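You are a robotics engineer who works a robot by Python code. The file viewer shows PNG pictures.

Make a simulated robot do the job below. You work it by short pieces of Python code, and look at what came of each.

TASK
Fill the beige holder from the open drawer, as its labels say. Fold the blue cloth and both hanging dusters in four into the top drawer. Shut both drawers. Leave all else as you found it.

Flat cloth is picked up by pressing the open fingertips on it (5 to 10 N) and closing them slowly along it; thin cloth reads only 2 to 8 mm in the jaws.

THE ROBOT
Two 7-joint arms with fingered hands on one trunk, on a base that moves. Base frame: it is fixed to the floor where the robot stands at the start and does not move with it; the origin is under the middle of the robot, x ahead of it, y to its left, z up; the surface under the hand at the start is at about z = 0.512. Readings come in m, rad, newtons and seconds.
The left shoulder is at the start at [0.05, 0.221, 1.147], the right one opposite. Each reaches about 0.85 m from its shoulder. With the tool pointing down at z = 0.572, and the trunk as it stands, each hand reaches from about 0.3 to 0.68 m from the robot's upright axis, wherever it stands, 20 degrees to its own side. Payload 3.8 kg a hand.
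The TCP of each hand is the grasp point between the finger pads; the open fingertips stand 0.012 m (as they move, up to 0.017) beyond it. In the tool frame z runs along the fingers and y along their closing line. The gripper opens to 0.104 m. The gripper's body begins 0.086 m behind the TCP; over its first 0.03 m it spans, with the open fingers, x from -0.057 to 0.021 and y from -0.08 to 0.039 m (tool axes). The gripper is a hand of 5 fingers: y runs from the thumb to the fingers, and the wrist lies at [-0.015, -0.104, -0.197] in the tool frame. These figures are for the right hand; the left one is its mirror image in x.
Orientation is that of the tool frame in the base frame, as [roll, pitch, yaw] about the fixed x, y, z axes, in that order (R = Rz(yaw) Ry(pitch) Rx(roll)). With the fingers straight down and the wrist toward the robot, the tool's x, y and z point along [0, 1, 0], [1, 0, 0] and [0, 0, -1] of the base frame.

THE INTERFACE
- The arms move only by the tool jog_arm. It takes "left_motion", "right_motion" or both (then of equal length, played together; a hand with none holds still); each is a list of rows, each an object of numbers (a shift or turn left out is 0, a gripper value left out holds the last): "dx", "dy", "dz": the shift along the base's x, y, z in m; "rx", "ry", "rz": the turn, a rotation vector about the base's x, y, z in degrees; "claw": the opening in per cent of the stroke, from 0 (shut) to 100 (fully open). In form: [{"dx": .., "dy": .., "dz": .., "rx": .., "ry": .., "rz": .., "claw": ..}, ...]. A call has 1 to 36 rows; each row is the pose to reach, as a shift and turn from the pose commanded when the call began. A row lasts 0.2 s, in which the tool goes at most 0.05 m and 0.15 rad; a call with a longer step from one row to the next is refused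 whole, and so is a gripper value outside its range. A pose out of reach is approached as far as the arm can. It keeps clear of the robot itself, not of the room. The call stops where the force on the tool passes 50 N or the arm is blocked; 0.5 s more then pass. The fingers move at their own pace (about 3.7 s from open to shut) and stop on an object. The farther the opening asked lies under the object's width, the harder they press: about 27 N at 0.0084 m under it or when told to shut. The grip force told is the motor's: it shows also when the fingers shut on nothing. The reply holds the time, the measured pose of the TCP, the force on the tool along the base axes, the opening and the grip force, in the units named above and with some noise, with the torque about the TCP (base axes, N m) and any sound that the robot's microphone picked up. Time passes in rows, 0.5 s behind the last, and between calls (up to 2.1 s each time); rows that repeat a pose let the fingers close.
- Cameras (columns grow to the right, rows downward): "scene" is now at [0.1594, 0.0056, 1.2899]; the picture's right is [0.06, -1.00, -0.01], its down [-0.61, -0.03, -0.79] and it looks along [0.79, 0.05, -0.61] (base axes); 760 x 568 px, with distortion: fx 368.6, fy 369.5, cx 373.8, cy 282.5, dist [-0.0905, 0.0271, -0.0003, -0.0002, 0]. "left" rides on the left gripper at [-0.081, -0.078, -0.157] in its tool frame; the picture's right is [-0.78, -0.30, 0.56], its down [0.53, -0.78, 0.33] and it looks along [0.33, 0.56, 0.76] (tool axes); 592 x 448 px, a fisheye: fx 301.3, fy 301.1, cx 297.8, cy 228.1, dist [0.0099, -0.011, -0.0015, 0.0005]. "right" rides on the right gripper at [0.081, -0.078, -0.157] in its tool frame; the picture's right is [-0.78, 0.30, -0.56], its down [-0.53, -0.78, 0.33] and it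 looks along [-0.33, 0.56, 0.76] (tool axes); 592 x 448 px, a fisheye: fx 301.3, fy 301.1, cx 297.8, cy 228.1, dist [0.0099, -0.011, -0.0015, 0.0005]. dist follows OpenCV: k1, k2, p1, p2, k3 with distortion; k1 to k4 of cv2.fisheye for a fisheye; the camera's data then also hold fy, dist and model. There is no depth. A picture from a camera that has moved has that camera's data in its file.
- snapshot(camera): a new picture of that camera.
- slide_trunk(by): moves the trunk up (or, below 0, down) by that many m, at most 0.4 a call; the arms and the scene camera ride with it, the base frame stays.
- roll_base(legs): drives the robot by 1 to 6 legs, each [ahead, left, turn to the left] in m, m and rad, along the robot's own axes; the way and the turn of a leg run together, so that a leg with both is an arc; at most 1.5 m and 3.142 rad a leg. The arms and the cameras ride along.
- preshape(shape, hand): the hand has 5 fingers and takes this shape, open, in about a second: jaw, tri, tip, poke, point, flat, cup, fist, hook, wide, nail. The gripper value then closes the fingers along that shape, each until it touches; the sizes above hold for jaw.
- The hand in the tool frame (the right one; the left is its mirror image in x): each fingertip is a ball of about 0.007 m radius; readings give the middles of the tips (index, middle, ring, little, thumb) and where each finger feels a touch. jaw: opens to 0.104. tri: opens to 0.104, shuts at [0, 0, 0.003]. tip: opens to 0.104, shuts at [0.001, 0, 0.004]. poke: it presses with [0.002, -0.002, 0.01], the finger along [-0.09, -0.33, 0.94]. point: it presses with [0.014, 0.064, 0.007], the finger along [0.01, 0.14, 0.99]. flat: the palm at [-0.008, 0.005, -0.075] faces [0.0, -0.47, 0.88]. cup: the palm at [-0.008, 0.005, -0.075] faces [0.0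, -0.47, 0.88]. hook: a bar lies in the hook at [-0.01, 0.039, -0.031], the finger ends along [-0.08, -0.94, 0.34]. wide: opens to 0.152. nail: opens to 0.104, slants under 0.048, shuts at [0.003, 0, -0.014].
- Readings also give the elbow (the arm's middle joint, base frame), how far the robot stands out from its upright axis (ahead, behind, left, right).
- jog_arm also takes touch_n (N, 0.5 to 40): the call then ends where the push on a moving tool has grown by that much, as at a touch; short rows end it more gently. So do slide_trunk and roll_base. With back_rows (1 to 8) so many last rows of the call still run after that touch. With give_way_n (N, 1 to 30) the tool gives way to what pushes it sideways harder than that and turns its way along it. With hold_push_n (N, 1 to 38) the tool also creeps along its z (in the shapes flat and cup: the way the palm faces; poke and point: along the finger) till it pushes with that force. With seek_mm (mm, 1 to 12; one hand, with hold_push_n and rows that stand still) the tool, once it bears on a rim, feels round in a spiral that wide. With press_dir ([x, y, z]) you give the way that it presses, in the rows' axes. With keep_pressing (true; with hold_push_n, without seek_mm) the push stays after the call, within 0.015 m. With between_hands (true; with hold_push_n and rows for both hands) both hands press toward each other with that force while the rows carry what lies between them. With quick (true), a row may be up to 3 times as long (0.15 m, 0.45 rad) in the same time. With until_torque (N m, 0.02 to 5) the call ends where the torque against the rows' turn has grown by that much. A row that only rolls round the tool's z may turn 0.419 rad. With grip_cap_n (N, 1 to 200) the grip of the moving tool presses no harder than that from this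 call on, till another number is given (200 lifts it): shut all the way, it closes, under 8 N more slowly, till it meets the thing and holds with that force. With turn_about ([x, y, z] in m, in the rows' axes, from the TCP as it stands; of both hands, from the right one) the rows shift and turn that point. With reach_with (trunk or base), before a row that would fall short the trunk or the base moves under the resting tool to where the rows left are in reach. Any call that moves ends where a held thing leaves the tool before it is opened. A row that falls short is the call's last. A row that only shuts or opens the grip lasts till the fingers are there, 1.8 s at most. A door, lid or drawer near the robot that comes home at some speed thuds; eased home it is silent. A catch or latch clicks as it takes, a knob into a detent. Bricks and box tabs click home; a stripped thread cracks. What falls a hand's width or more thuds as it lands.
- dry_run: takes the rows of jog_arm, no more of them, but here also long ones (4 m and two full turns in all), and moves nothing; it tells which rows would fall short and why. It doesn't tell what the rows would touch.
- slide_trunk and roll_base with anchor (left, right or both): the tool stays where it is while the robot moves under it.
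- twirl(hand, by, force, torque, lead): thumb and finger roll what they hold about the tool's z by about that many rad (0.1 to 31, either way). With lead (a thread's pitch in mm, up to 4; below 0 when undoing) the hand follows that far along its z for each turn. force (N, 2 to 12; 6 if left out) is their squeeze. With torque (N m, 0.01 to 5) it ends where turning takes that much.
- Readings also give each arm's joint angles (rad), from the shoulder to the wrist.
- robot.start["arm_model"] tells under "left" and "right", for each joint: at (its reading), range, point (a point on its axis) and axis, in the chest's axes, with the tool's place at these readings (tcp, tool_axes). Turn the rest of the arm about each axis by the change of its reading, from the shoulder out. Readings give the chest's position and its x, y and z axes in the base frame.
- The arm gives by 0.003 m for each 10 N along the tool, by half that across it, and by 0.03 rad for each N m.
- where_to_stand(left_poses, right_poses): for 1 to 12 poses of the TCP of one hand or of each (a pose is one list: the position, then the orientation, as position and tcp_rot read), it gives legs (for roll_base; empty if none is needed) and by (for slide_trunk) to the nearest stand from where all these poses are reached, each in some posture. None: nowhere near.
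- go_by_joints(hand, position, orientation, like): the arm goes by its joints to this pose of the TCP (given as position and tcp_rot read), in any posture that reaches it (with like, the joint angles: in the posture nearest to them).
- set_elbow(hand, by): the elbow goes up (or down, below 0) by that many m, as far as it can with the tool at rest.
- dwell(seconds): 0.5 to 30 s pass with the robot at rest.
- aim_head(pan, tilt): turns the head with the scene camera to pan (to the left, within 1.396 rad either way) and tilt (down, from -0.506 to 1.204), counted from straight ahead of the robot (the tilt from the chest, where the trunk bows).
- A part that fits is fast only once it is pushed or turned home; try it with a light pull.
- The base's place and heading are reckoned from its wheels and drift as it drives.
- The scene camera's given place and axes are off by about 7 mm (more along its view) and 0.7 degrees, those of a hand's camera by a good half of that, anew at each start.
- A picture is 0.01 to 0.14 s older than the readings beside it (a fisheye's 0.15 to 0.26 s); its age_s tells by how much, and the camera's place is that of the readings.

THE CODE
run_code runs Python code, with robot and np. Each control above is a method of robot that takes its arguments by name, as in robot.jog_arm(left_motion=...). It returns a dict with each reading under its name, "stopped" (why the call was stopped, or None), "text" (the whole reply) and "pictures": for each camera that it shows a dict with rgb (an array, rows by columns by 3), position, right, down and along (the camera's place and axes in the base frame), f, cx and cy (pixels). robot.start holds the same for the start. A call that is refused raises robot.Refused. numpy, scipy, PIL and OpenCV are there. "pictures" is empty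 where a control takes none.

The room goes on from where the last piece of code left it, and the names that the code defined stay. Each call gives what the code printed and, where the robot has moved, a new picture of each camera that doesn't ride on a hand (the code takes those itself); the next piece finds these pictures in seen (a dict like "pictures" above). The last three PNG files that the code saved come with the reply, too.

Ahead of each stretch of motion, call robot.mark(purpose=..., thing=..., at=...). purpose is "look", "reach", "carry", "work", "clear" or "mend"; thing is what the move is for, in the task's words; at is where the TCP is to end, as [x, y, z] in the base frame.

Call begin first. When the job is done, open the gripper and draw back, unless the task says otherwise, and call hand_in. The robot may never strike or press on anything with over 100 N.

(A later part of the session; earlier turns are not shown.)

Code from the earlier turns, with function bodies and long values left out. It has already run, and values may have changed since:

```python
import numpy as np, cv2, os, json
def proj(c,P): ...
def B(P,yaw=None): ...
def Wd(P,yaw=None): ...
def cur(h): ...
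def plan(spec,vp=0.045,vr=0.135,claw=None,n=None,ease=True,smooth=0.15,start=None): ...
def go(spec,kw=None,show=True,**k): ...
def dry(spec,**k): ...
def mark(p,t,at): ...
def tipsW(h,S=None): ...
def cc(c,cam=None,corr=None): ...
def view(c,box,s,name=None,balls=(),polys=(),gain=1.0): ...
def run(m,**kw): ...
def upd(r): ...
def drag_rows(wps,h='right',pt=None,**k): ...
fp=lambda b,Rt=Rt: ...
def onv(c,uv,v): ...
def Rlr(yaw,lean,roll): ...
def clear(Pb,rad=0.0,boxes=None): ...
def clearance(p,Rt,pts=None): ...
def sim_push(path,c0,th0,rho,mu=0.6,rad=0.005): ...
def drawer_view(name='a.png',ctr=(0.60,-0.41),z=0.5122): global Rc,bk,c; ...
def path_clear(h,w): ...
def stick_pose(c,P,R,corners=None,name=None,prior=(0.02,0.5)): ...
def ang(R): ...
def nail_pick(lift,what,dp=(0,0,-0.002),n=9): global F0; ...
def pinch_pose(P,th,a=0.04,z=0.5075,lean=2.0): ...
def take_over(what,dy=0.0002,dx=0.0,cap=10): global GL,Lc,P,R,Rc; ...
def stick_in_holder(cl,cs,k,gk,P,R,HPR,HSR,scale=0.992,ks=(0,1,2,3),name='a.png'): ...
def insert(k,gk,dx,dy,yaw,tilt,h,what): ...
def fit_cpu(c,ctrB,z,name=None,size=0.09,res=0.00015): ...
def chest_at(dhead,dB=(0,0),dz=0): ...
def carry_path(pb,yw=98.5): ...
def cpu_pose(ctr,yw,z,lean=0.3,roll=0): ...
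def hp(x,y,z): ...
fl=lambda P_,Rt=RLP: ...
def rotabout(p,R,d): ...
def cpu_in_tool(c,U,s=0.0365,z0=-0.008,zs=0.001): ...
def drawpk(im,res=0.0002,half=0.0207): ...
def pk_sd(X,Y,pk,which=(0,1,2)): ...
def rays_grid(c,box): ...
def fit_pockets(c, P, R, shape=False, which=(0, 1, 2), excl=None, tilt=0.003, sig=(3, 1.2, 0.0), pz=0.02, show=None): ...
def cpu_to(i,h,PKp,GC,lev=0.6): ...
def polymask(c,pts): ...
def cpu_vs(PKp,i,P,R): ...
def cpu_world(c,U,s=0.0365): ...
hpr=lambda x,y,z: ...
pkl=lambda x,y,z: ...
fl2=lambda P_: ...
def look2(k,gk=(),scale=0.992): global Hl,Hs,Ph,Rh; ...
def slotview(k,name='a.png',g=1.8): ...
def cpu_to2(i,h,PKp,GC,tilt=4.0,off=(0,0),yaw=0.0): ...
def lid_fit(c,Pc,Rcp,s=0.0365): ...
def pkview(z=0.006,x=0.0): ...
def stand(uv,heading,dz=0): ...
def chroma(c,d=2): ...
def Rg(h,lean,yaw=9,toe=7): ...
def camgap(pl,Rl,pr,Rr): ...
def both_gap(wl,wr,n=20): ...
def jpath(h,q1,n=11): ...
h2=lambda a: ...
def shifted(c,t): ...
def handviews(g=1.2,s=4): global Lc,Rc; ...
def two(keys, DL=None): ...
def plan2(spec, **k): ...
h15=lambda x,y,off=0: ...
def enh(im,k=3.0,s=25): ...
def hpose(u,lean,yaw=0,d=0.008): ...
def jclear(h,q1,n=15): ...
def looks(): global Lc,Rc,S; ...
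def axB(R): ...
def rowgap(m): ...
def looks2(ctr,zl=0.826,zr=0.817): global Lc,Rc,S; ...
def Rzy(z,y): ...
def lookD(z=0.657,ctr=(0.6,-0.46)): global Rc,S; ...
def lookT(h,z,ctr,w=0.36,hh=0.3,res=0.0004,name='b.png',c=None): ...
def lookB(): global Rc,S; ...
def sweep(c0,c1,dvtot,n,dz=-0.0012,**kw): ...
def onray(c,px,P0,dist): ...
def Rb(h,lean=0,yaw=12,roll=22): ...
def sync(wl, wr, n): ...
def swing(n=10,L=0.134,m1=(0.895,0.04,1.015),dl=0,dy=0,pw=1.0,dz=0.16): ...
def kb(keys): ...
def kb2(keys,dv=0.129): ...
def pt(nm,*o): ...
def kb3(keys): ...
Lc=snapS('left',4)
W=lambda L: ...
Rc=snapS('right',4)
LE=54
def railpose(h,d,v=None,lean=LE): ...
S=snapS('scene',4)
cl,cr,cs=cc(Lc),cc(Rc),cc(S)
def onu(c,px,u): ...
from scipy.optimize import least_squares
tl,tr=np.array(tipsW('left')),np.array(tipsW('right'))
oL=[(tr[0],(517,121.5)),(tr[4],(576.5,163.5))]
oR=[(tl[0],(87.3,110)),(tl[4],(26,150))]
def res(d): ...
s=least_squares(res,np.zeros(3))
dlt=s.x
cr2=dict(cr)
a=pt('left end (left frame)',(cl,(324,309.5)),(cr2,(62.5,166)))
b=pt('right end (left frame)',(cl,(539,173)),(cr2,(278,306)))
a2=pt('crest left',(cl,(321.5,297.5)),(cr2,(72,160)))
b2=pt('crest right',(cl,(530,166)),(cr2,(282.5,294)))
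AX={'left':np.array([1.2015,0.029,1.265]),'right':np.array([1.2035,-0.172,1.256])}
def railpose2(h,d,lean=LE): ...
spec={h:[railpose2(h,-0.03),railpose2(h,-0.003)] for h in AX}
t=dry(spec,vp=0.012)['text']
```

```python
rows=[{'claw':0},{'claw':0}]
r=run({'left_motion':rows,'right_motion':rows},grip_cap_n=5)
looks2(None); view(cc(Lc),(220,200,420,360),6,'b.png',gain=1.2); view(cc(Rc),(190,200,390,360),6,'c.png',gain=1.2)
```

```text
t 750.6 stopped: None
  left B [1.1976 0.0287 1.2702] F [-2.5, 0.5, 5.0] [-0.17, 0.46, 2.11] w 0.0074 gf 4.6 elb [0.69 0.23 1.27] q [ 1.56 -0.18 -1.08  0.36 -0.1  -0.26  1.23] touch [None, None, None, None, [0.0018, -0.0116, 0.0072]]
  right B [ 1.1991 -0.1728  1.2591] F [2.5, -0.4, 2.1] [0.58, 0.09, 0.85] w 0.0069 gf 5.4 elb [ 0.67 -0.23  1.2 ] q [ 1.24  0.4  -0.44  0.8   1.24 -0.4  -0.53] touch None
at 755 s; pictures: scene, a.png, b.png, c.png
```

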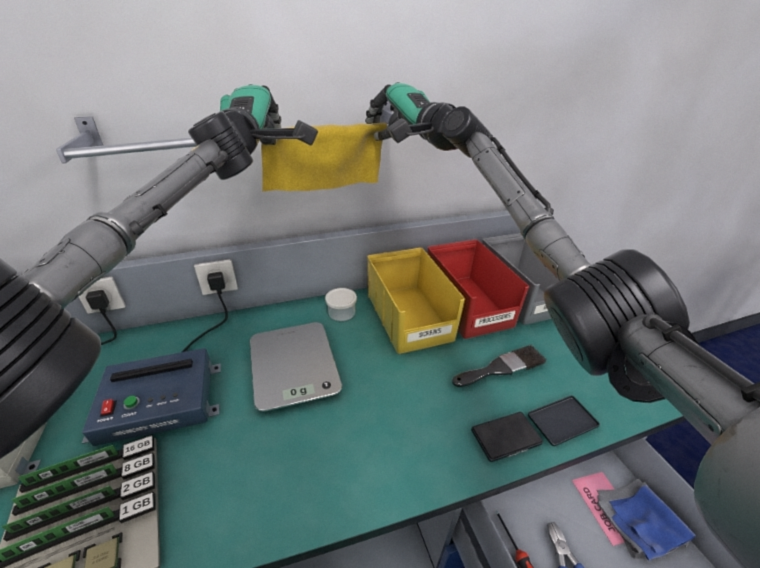

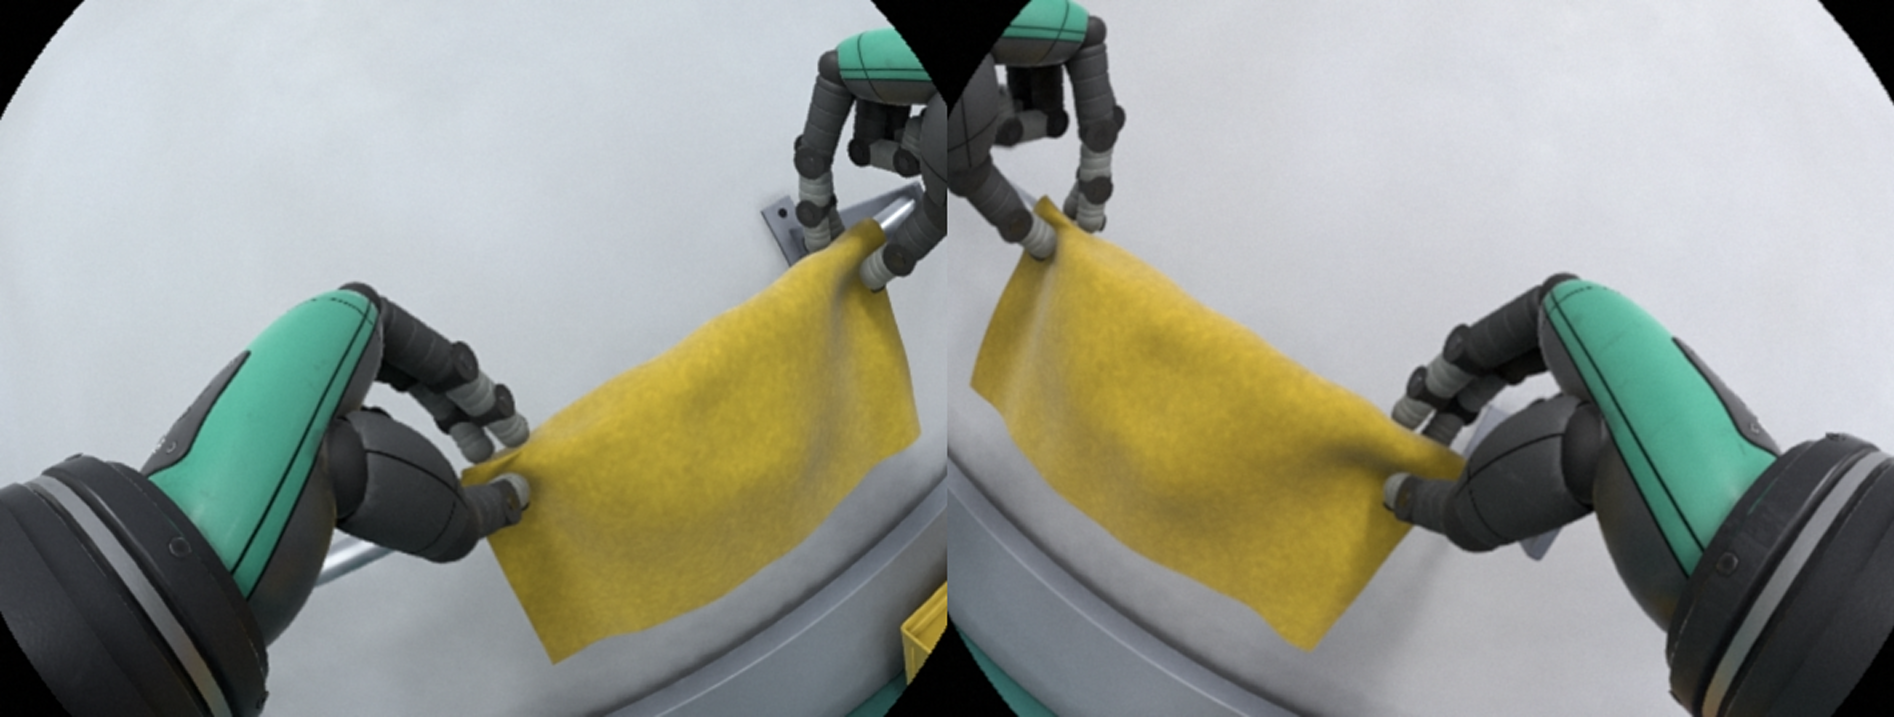

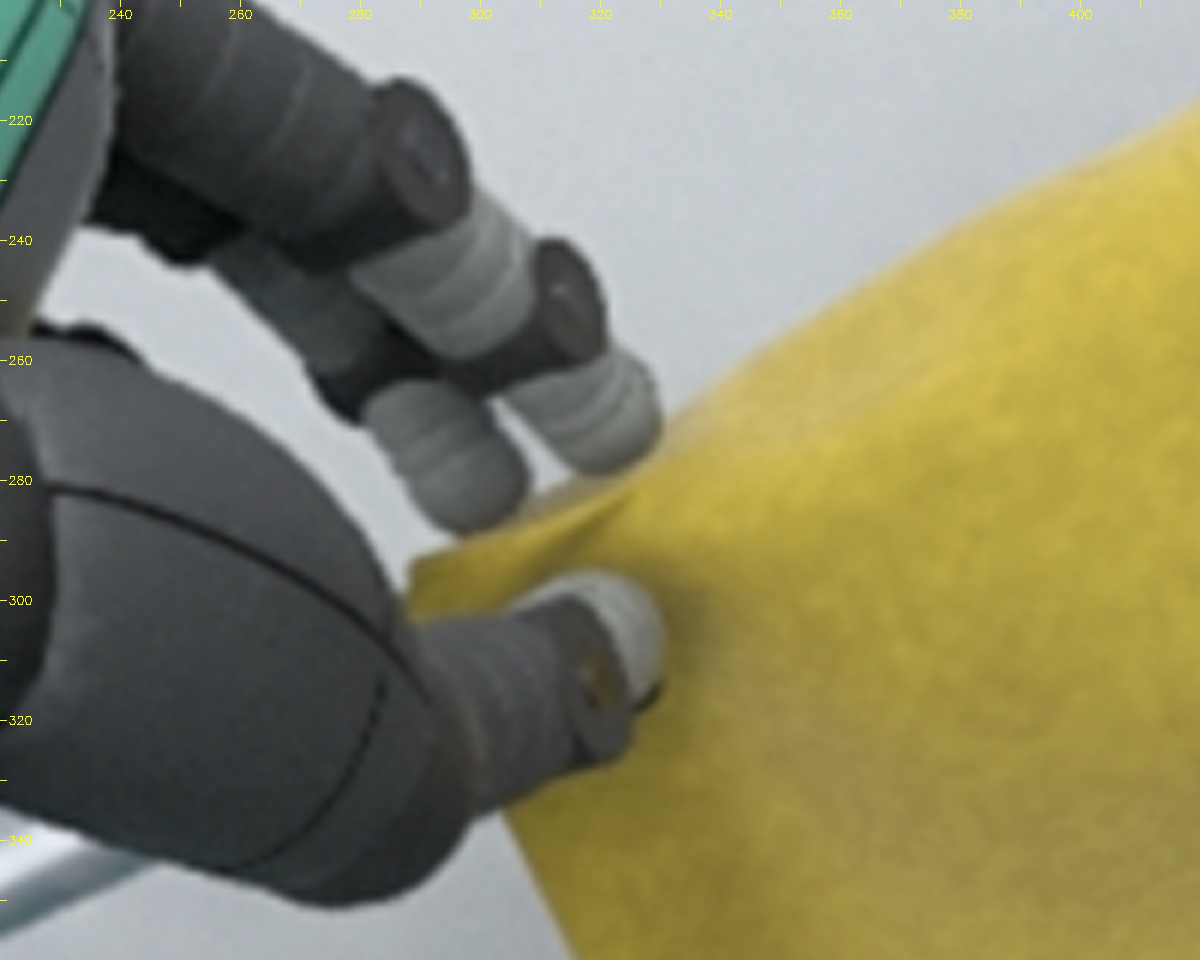

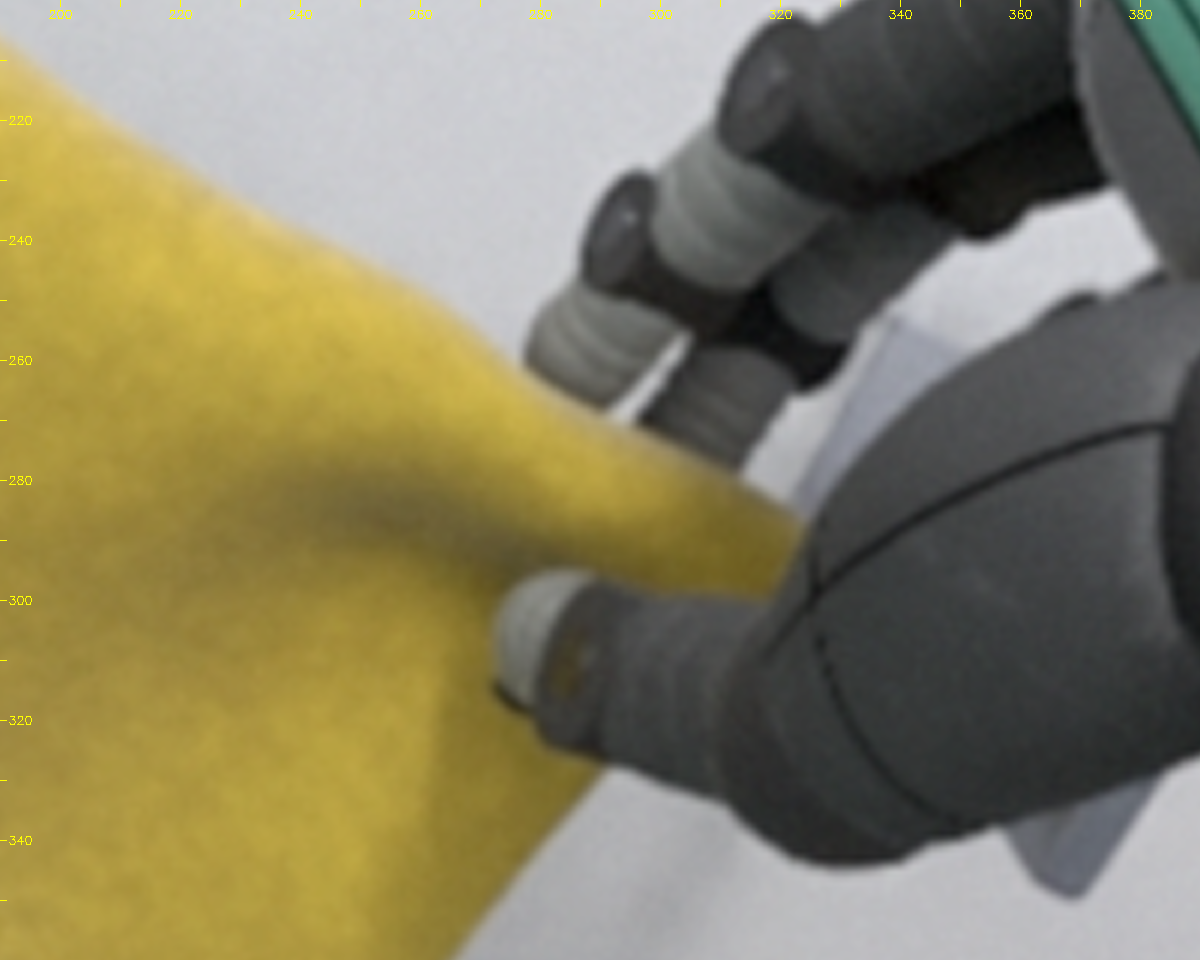

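```python
m={}
for h in AX:
    zt=cur(h)[1].apply([0,0,1]); m[h+'_motion']=[dict(zip(('dx','dy','dz'),(-zt*d).tolist()),claw=0) for d in (0.001,0.003,0.005,0.007,0.009,0.012,0.015,0.019,0.024)]
mark('carry','hanging duster',Wd([0.90,-0.06,1.02])); r=run(m,grip_cap_n=14)
looks2(None); view(cc(Lc),(220,200,420,360),6,'b.png',gain=1.2); view(cc(Rc),(190,200,390,360),6,'c.png',gain=1.2)
```

```text
t 757.5 stopped: None
  left B [1.1805 0.0352 1.2803] F [0.7, -1.8, -0.1]  w 0.0 gf 12.1 elb [0.7  0.29 1.28] q [ 1.6   0.03 -1.38  0.72  0.06 -0.44  1.4 ] touch None
  right B [ 1.1821 -0.1774  1.2707] F [-0.2, 1.8, 0.1]  w 0.0015 gf 13.9 elb [ 0.66 -0.25  1.19] q [ 1.19  0.46 -0.44  0.95  1.11 -0.44 -0.35] touch None
at 759 s; pictures: scene, a.png, b.png, c.png
```

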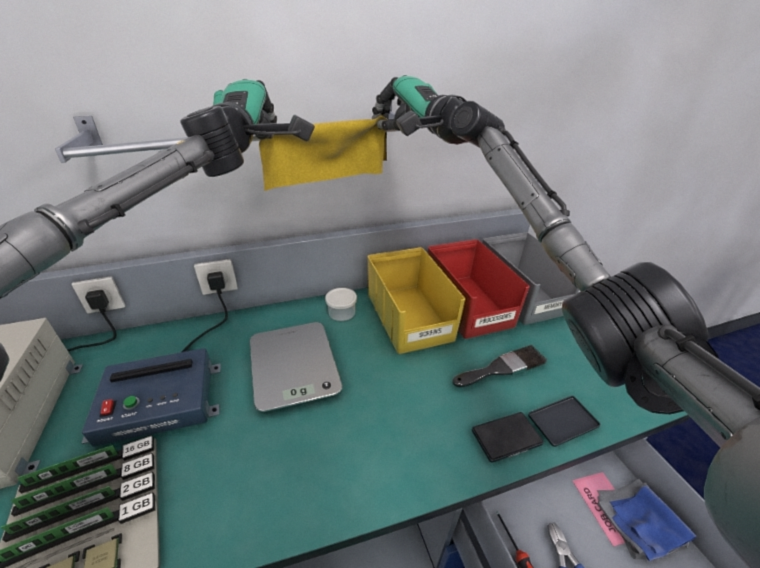

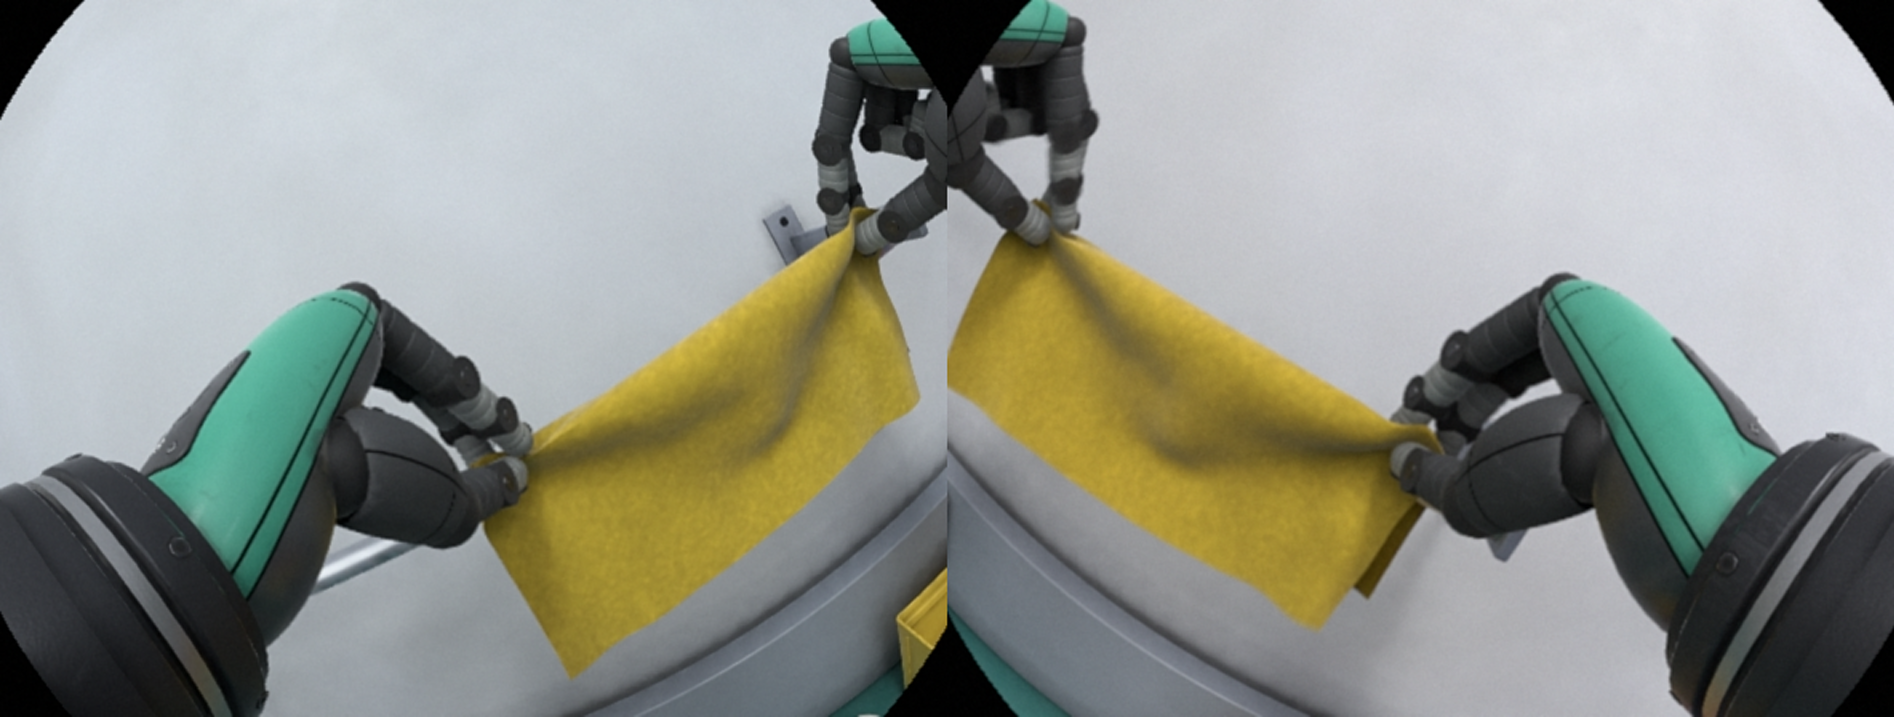

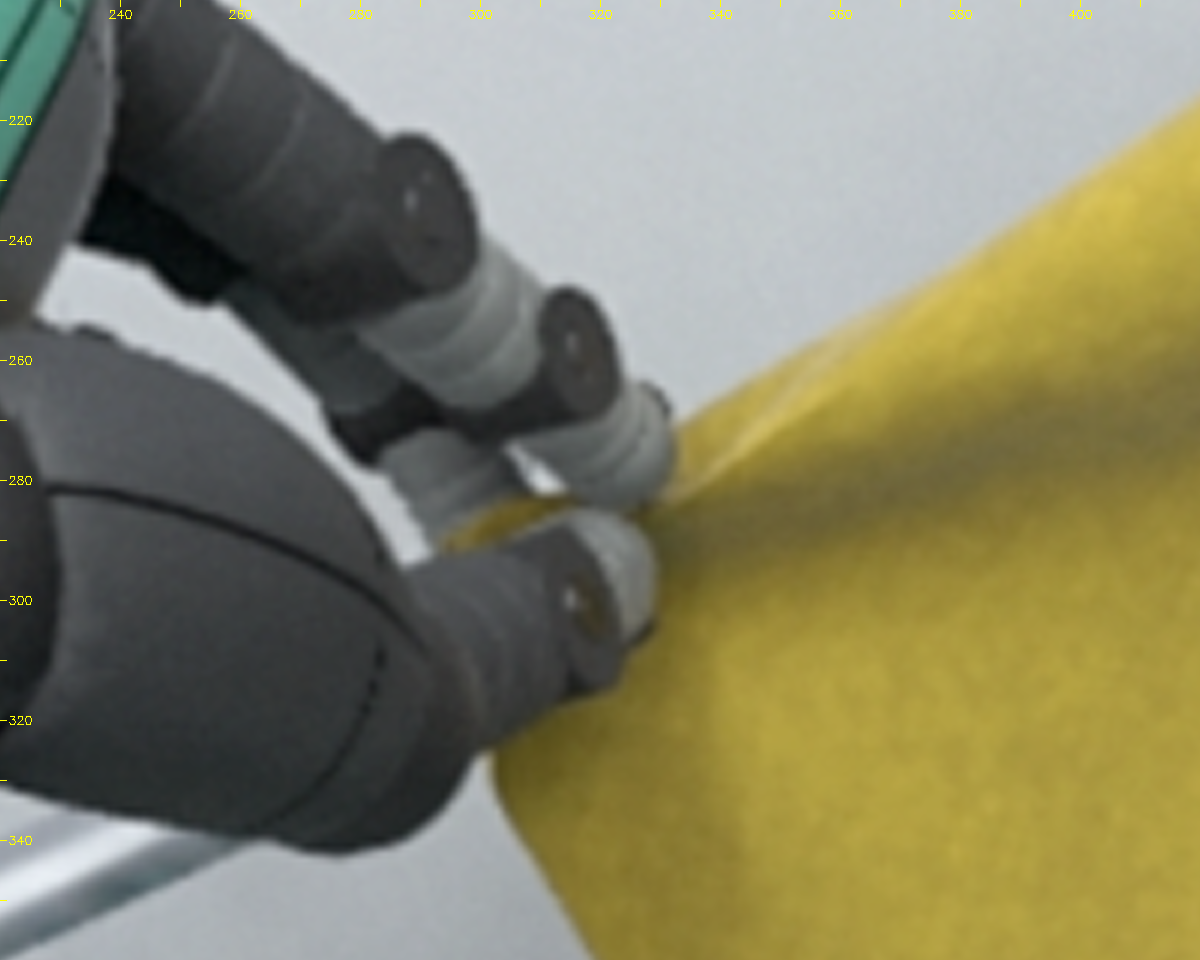

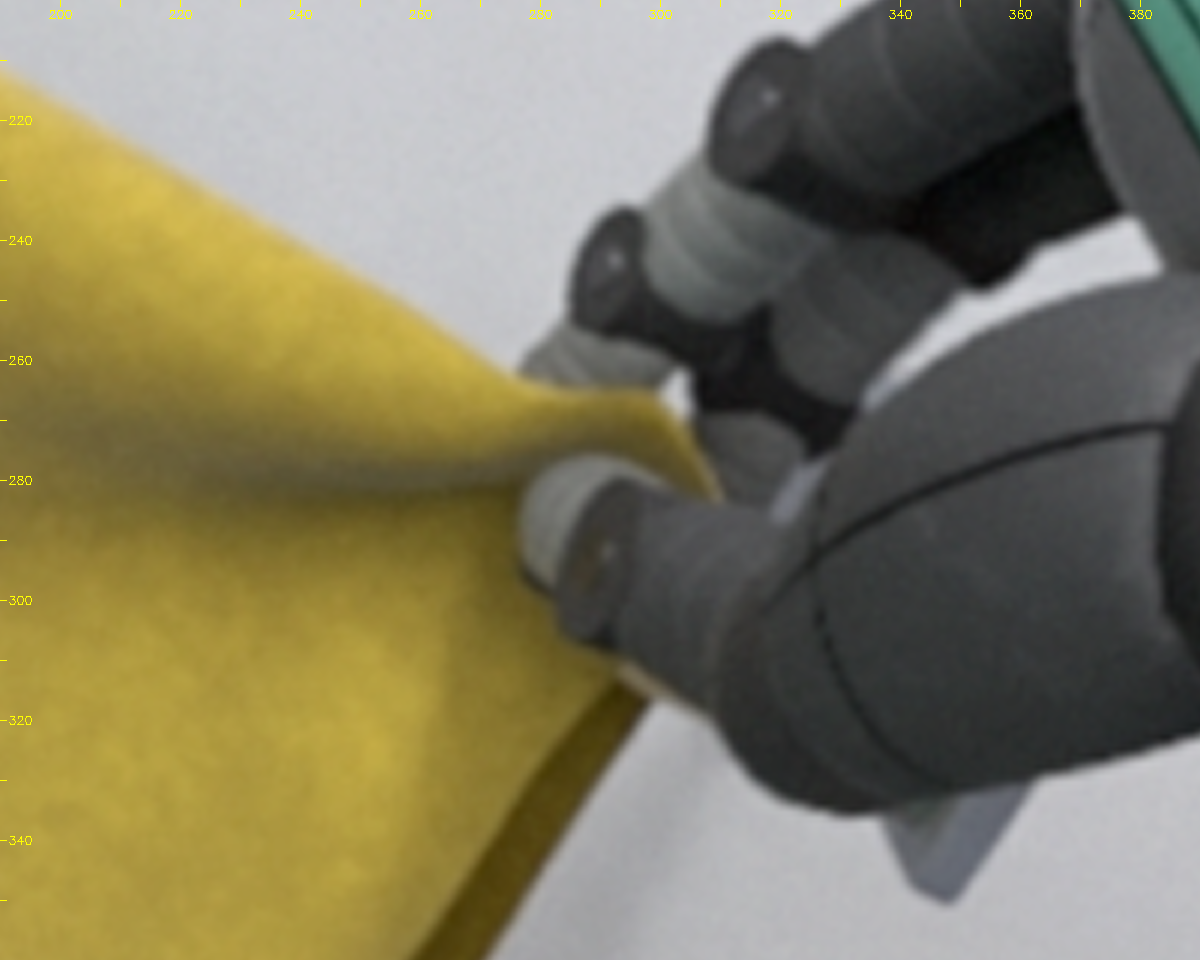

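```python
D1=np.array([-0.002,0.204,0.009]); D2=np.array([0,0.202,0.006])
keys=[([1.135,-0.172,1.325],52,D1),([1.075,-0.16,1.34],48,D1),([0.99,-0.115,1.22],36,D1),([0.925,-0.07,1.06],22,D2),([0.91,-0.062,0.985],18,D2)]
spec=two(keys); t=dry(spec,vp=0.035)['text']; m=plan(spec,vp=0.035)
gap=[np.linalg.norm((cur('left')[0]+np.array([a[k] for k in('dx','dy','dz')]))-(cur('right')[0]+np.array([b[k] for k in('dx','dy','dz')]))) for a,b in zip(m['left_motion'],m['right_motion'])]; print(np.round(gap,3),min(rowgap(m)))
if t.startswith('every row') and max(gap)<0.2135:
    r=run(m); looks2(None); view(cc(S),(200,250,480,480),5,'b.png',gain=1.2)
```

```text
17 rows: every row is in reach
left fingertips at the last pose, as now bent (base frame): [[0.871, 0.3, 0.989], [0.871, 0.318, 0.987], [0.843, 0.342, 1.048], [0.84, 0.355, 1.051], [0.86, 0.308, 0.986]]
right fingertips at the last pose, as now bent (base frame): [[0.909, 0.121, 0.987], [0.911, 0.103, 0.983], [0.895, 0.072, 1.043], [0.897, 0.059, 1.046], [0.898, 0.111, 0.983]]
[0.211 0.207 0.205 0.204 0.204 0.204 0.204 0.204 0.204 0.204 0.203 0.203 0.202 0.202 0.202 0.202 0.202] 0.067
t 763.0 stopped: None
  left B [0.9103 0.1413 0.9911] F [0.3, 0.2, 0.3]  w 0.0 gf 14.2 elb [0.62 0.5  1.2 ] q [ 1.28  0.79 -1.6   1.98  0.32 -0.97  1.45] touch None
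  right B [ 0.9101 -0.0627  0.9864] F [-0.3, 0.2, 0.0]  w 0.0015 gf 13.7 elb [ 0.5  -0.32  1.06] q [ 0.34  0.73 -0.5   2.04  0.4  -0.98  0.64] touch None
at 763 s; pictures: scene, a.png, b.png
```

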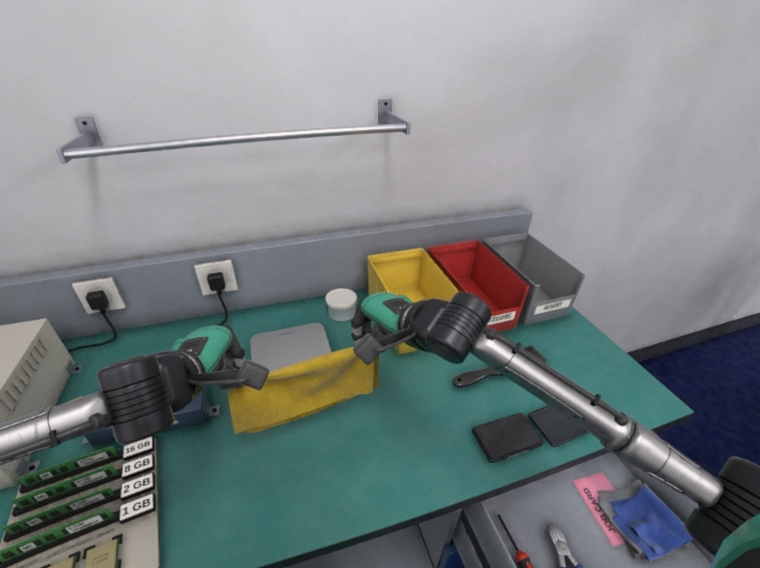

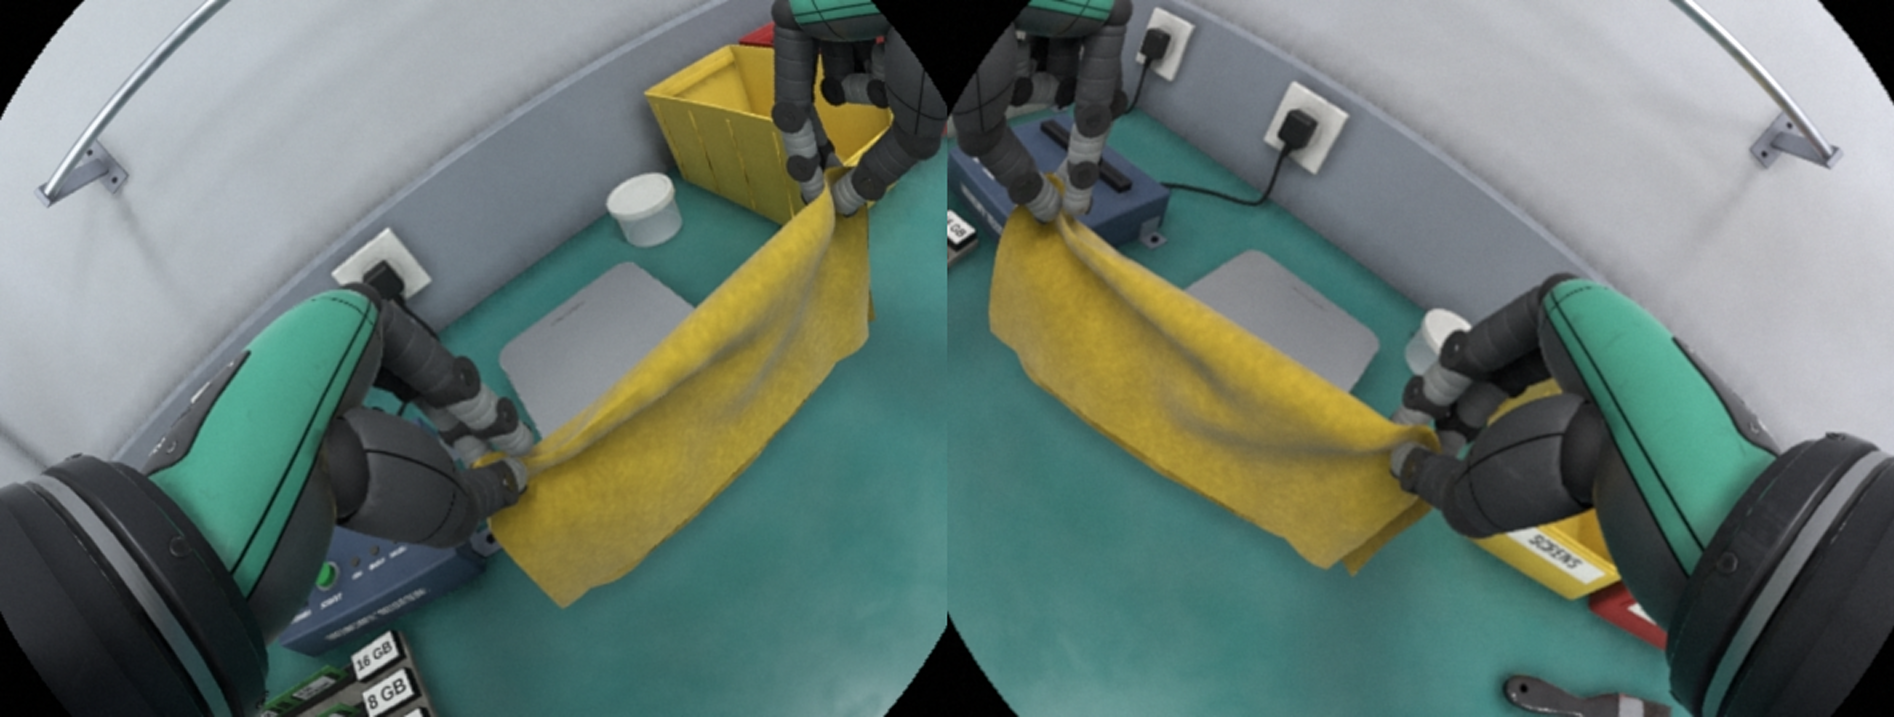

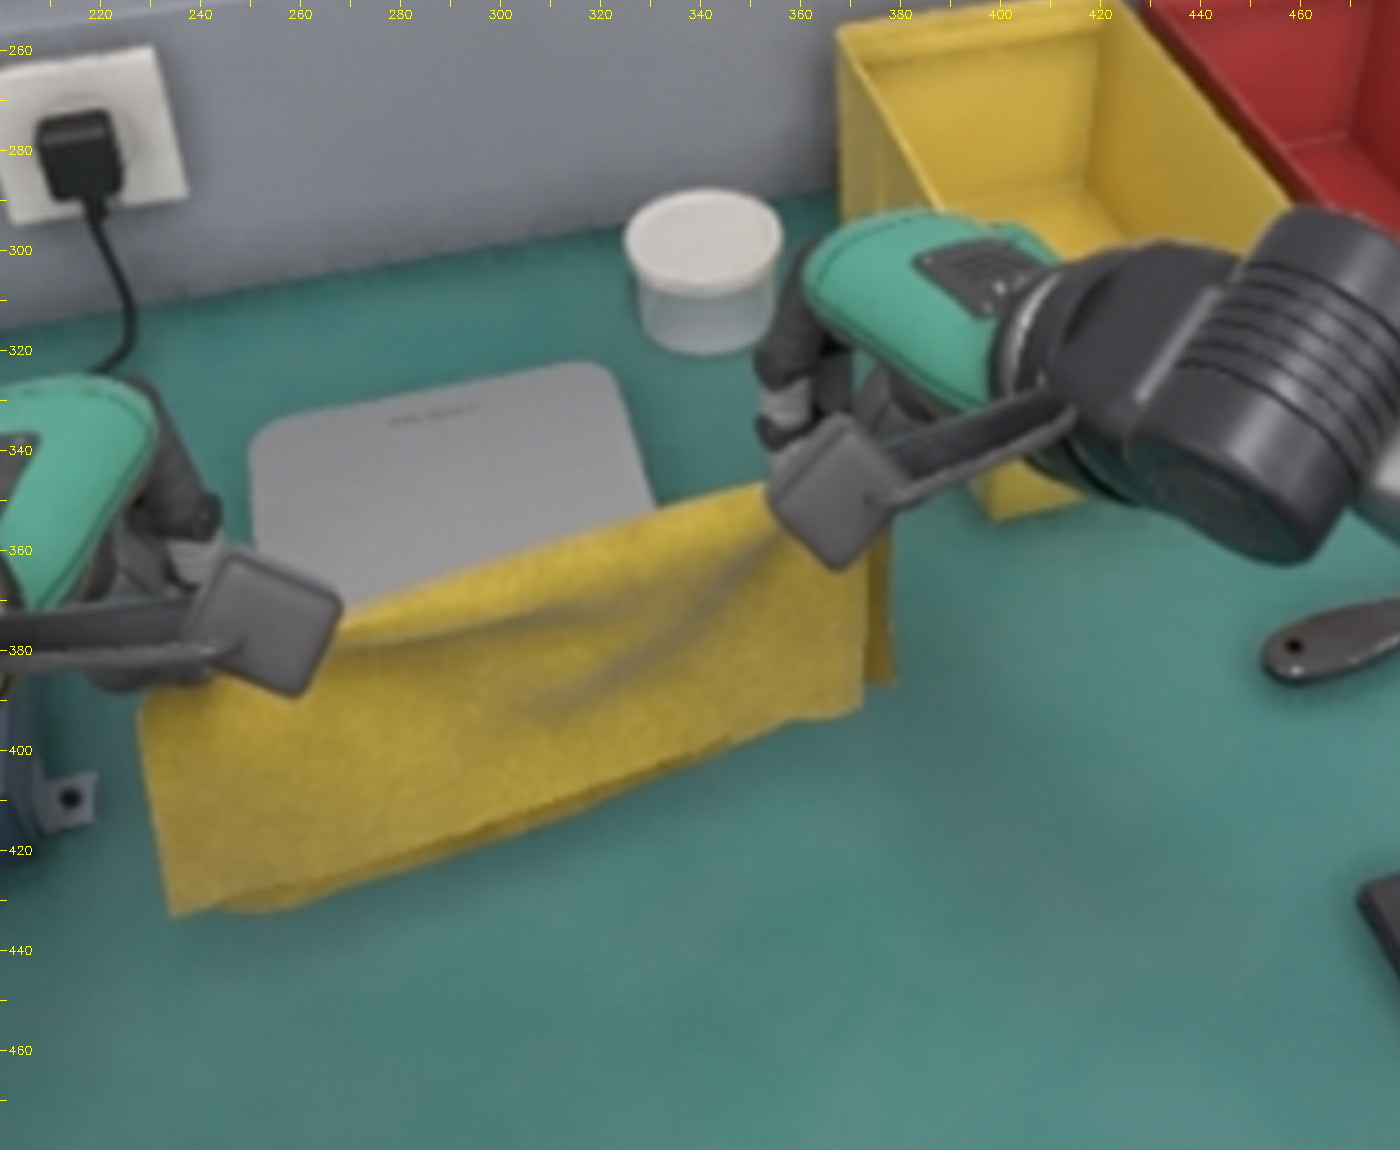

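```python
D3=np.array([0,0.202,0.005])
keys=[([0.903,-0.062,0.948],18,D3),([0.845,-0.062,0.895],20,D3),([0.775,-0.062,0.843],20,D3)]
spec=two(keys); t=dry(spec,vp=0.02)['text']
if t.startswith('every row'):
    mark('work','hanging duster',spec['right'][-1][0]); r=go(spec,vp=0.02)
    looks2(None); lookT('left',0.828,(0.83,0.04),0.36,0.26,0.0003,'b.png',c=Lc); lookT('right',0.822,(0.83,0.04),0.36,0.26,0.0003,'c.png',c=Rc)
```

```text
12 rows: every row is in reach
left fingertips at the last pose, as now bent (base frame): [[0.739, 0.273, 0.846], [0.739, 0.291, 0.844], [0.709, 0.315, 0.904], [0.705, 0.328, 0.907], [0.726, 0.282, 0.842]]
right fingertips at the last pose, as now bent (base frame): [[0.775, 0.096, 0.843], [0.778, 0.078, 0.839], [0.76, 0.046, 0.899], [0.763, 0.034, 0.902], [0.767, 0.087, 0.839]]
t 766.1 stopped: None
  left B [0.7752 0.1393 0.8476] F [0.5, 0.3, 0.5]  w 0.0 gf 14.1 elb [0.57 0.5  1.12] q [ 0.88  0.82 -1.78  2.08 -0.35 -1.07  1.8 ] touch None
  right B [ 0.7749 -0.0621  0.8436] F [-0.2, 0.1, 0.0]  w 0.0015 gf 14.1 elb [ 0.35 -0.31  1.05] q [-0.31  0.71 -0.42  2.13 -0.16 -0.6   0.87] touch None
at 766 s; pictures: scene, a.png, b.png, c.png
```

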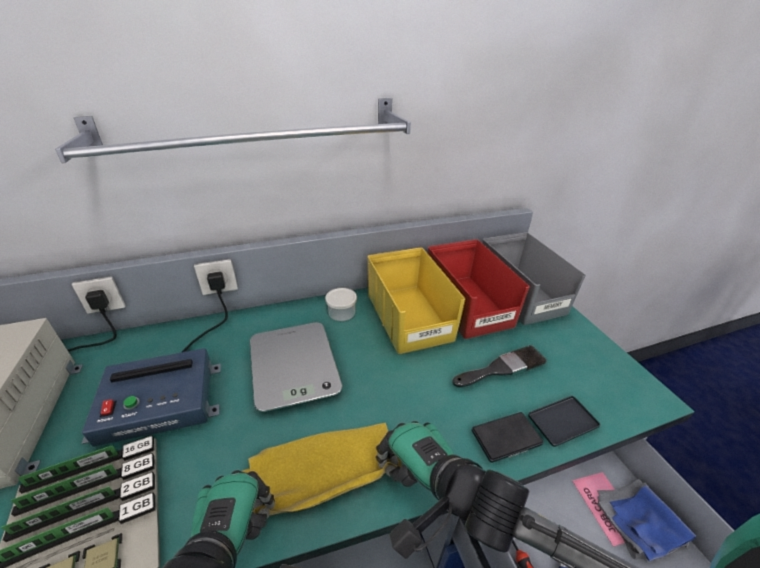

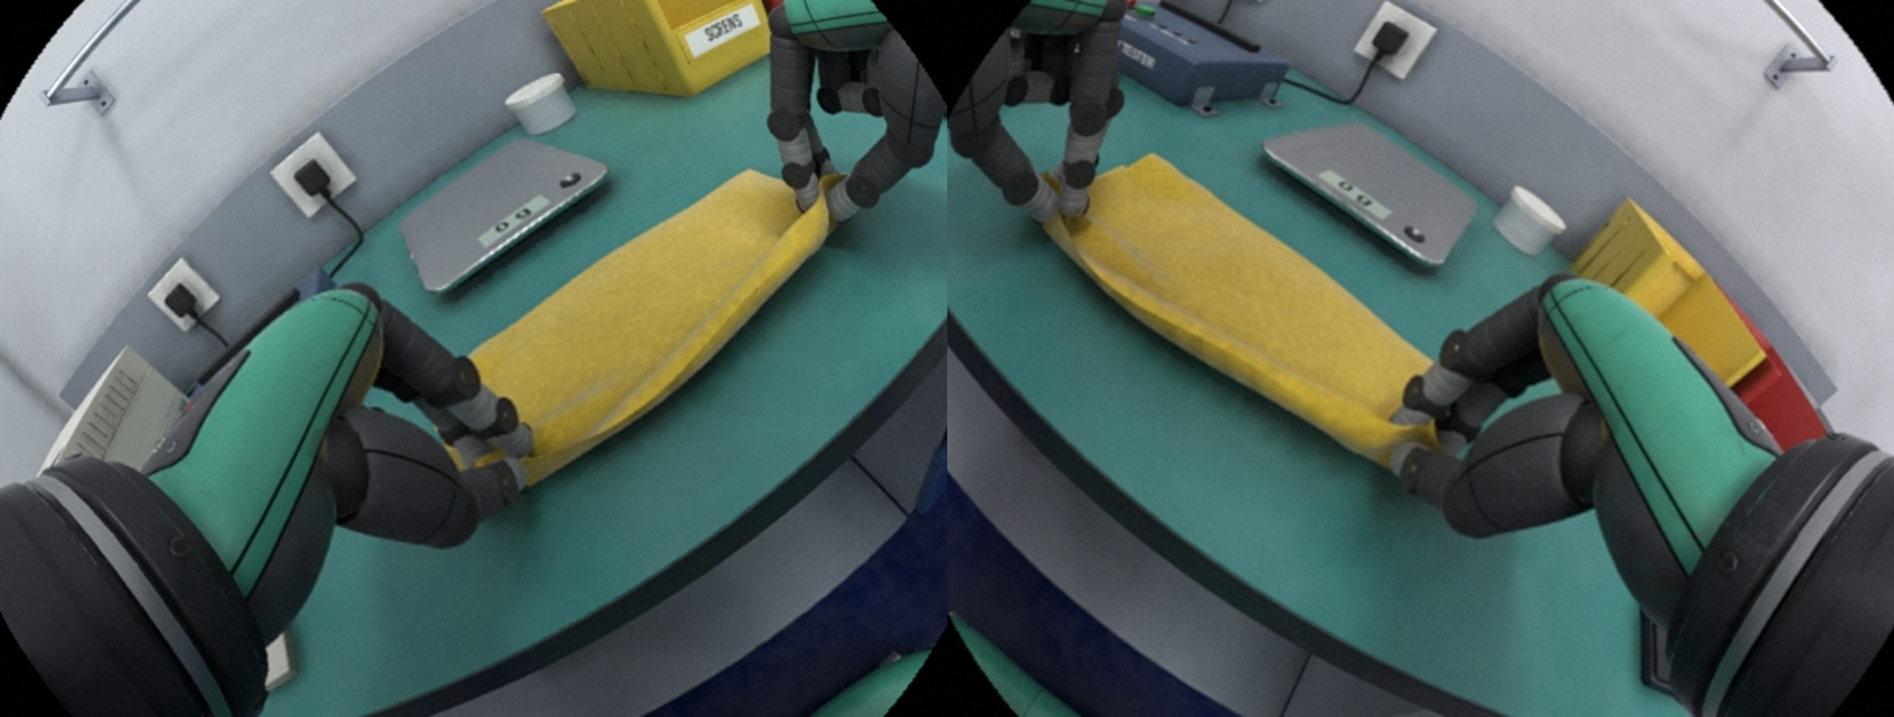

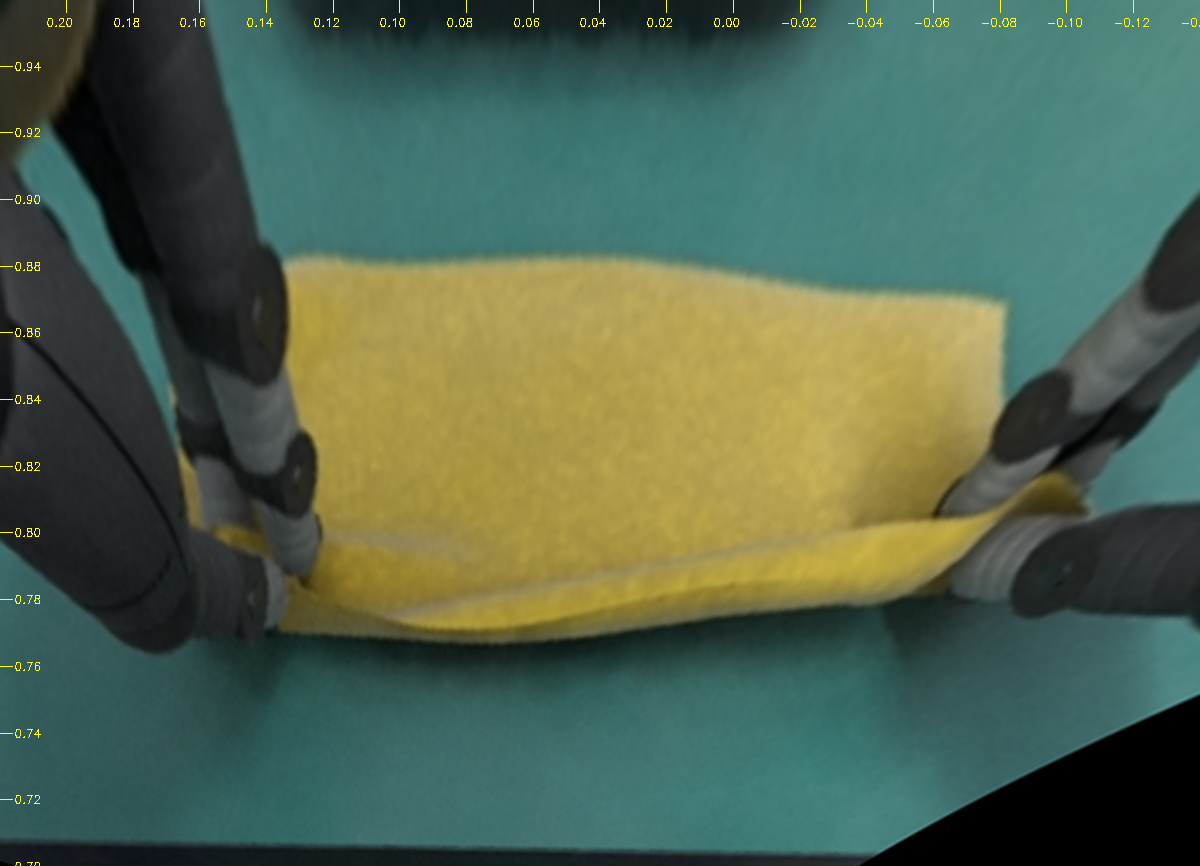

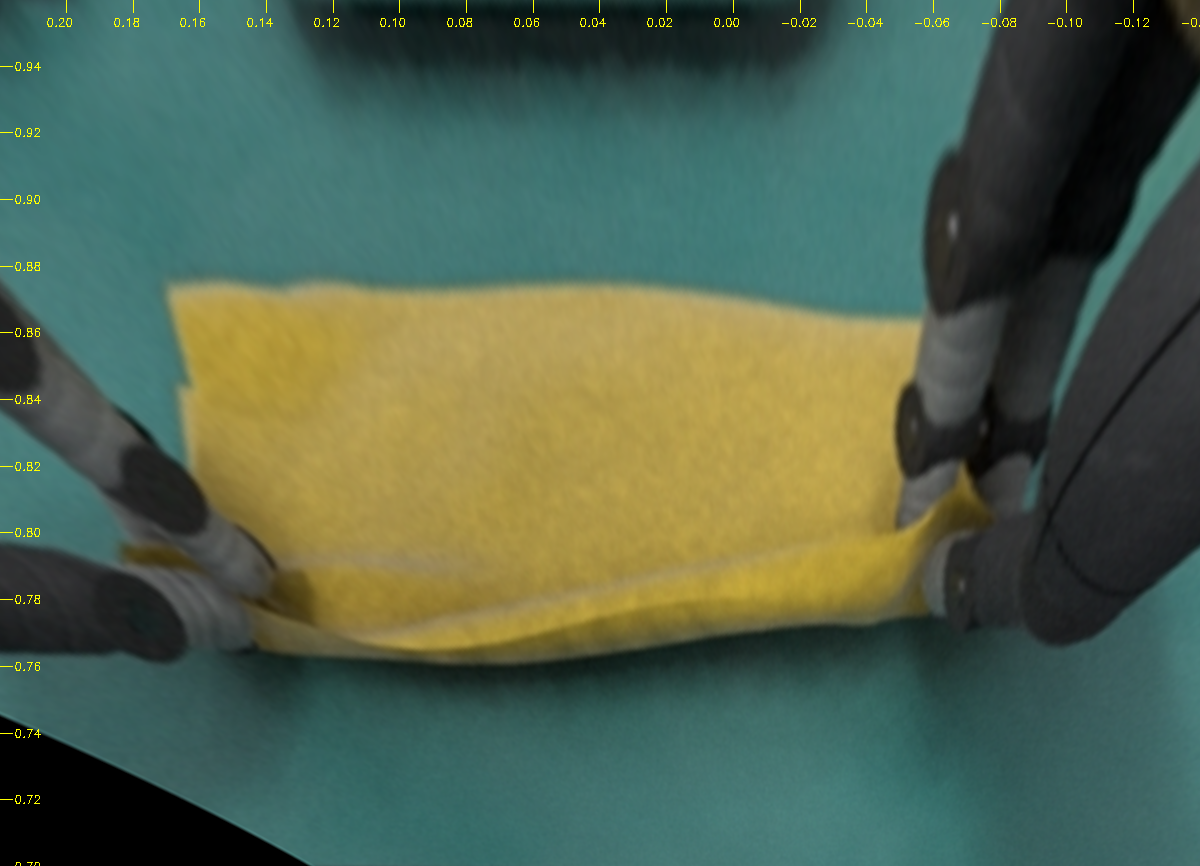

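```python
mark('clear','hanging duster',Wd([0.775,-0.066,0.875]))
rows=[{'claw':26}]; r=run({'left_motion':rows,'right_motion':rows})
keys=[([0.772,-0.064,0.858],18,np.array([0,0.205,0.005])),([0.775,-0.066,0.878],12,np.array([0,0.208,0.005]))]
r=go(two(keys),vp=0.015)
looks2(None); lookT('left',0.828,(0.82,0.04),0.36,0.22,0.00025,'b.png',c=Lc); lookT('right',0.822,(0.82,0.04),0.36,0.22,0.00025,'c.png',c=Rc)
```

```text
t 767.5 stopped: None
  left B [0.7754 0.1394 0.8479] F [0.1, 0.0, 0.4] [0.32, 0.26, 0.25] w 0.0287 gf 0.0 elb [0.57 0.5  1.12] q [ 0.88  0.82 -1.78  2.08 -0.35 -1.07  1.8 ] touch None
  right B [ 0.7748 -0.0621  0.8435] F [-0.3, -0.2, 0.3] [-0.26, -0.04, 0.11] w 0.0255 gf 0.1 elb [ 0.35 -0.31  1.05] q [-0.31  0.71 -0.42  2.13 -0.16 -0.6   0.87] touch None
t 768.6 stopped: None
  left B [0.7748 0.142  0.8834] F [0.2, 0.2, 0.0]  w 0.0286 gf 0.1 elb [0.58 0.51 1.14] q [ 0.99  0.86 -1.71  2.18 -0.02 -1.11  1.64] touch None
  right B [ 0.7751 -0.066   0.8771] F [-0.5, 0.0, -0.3]  w 0.0255 gf 0.0 elb [ 0.39 -0.34  1.06] q [-0.18  0.83 -0.44  2.24  0.12 -0.83  0.81] touch None
at 769 s; pictures: scene, a.png, b.png, c.png
```

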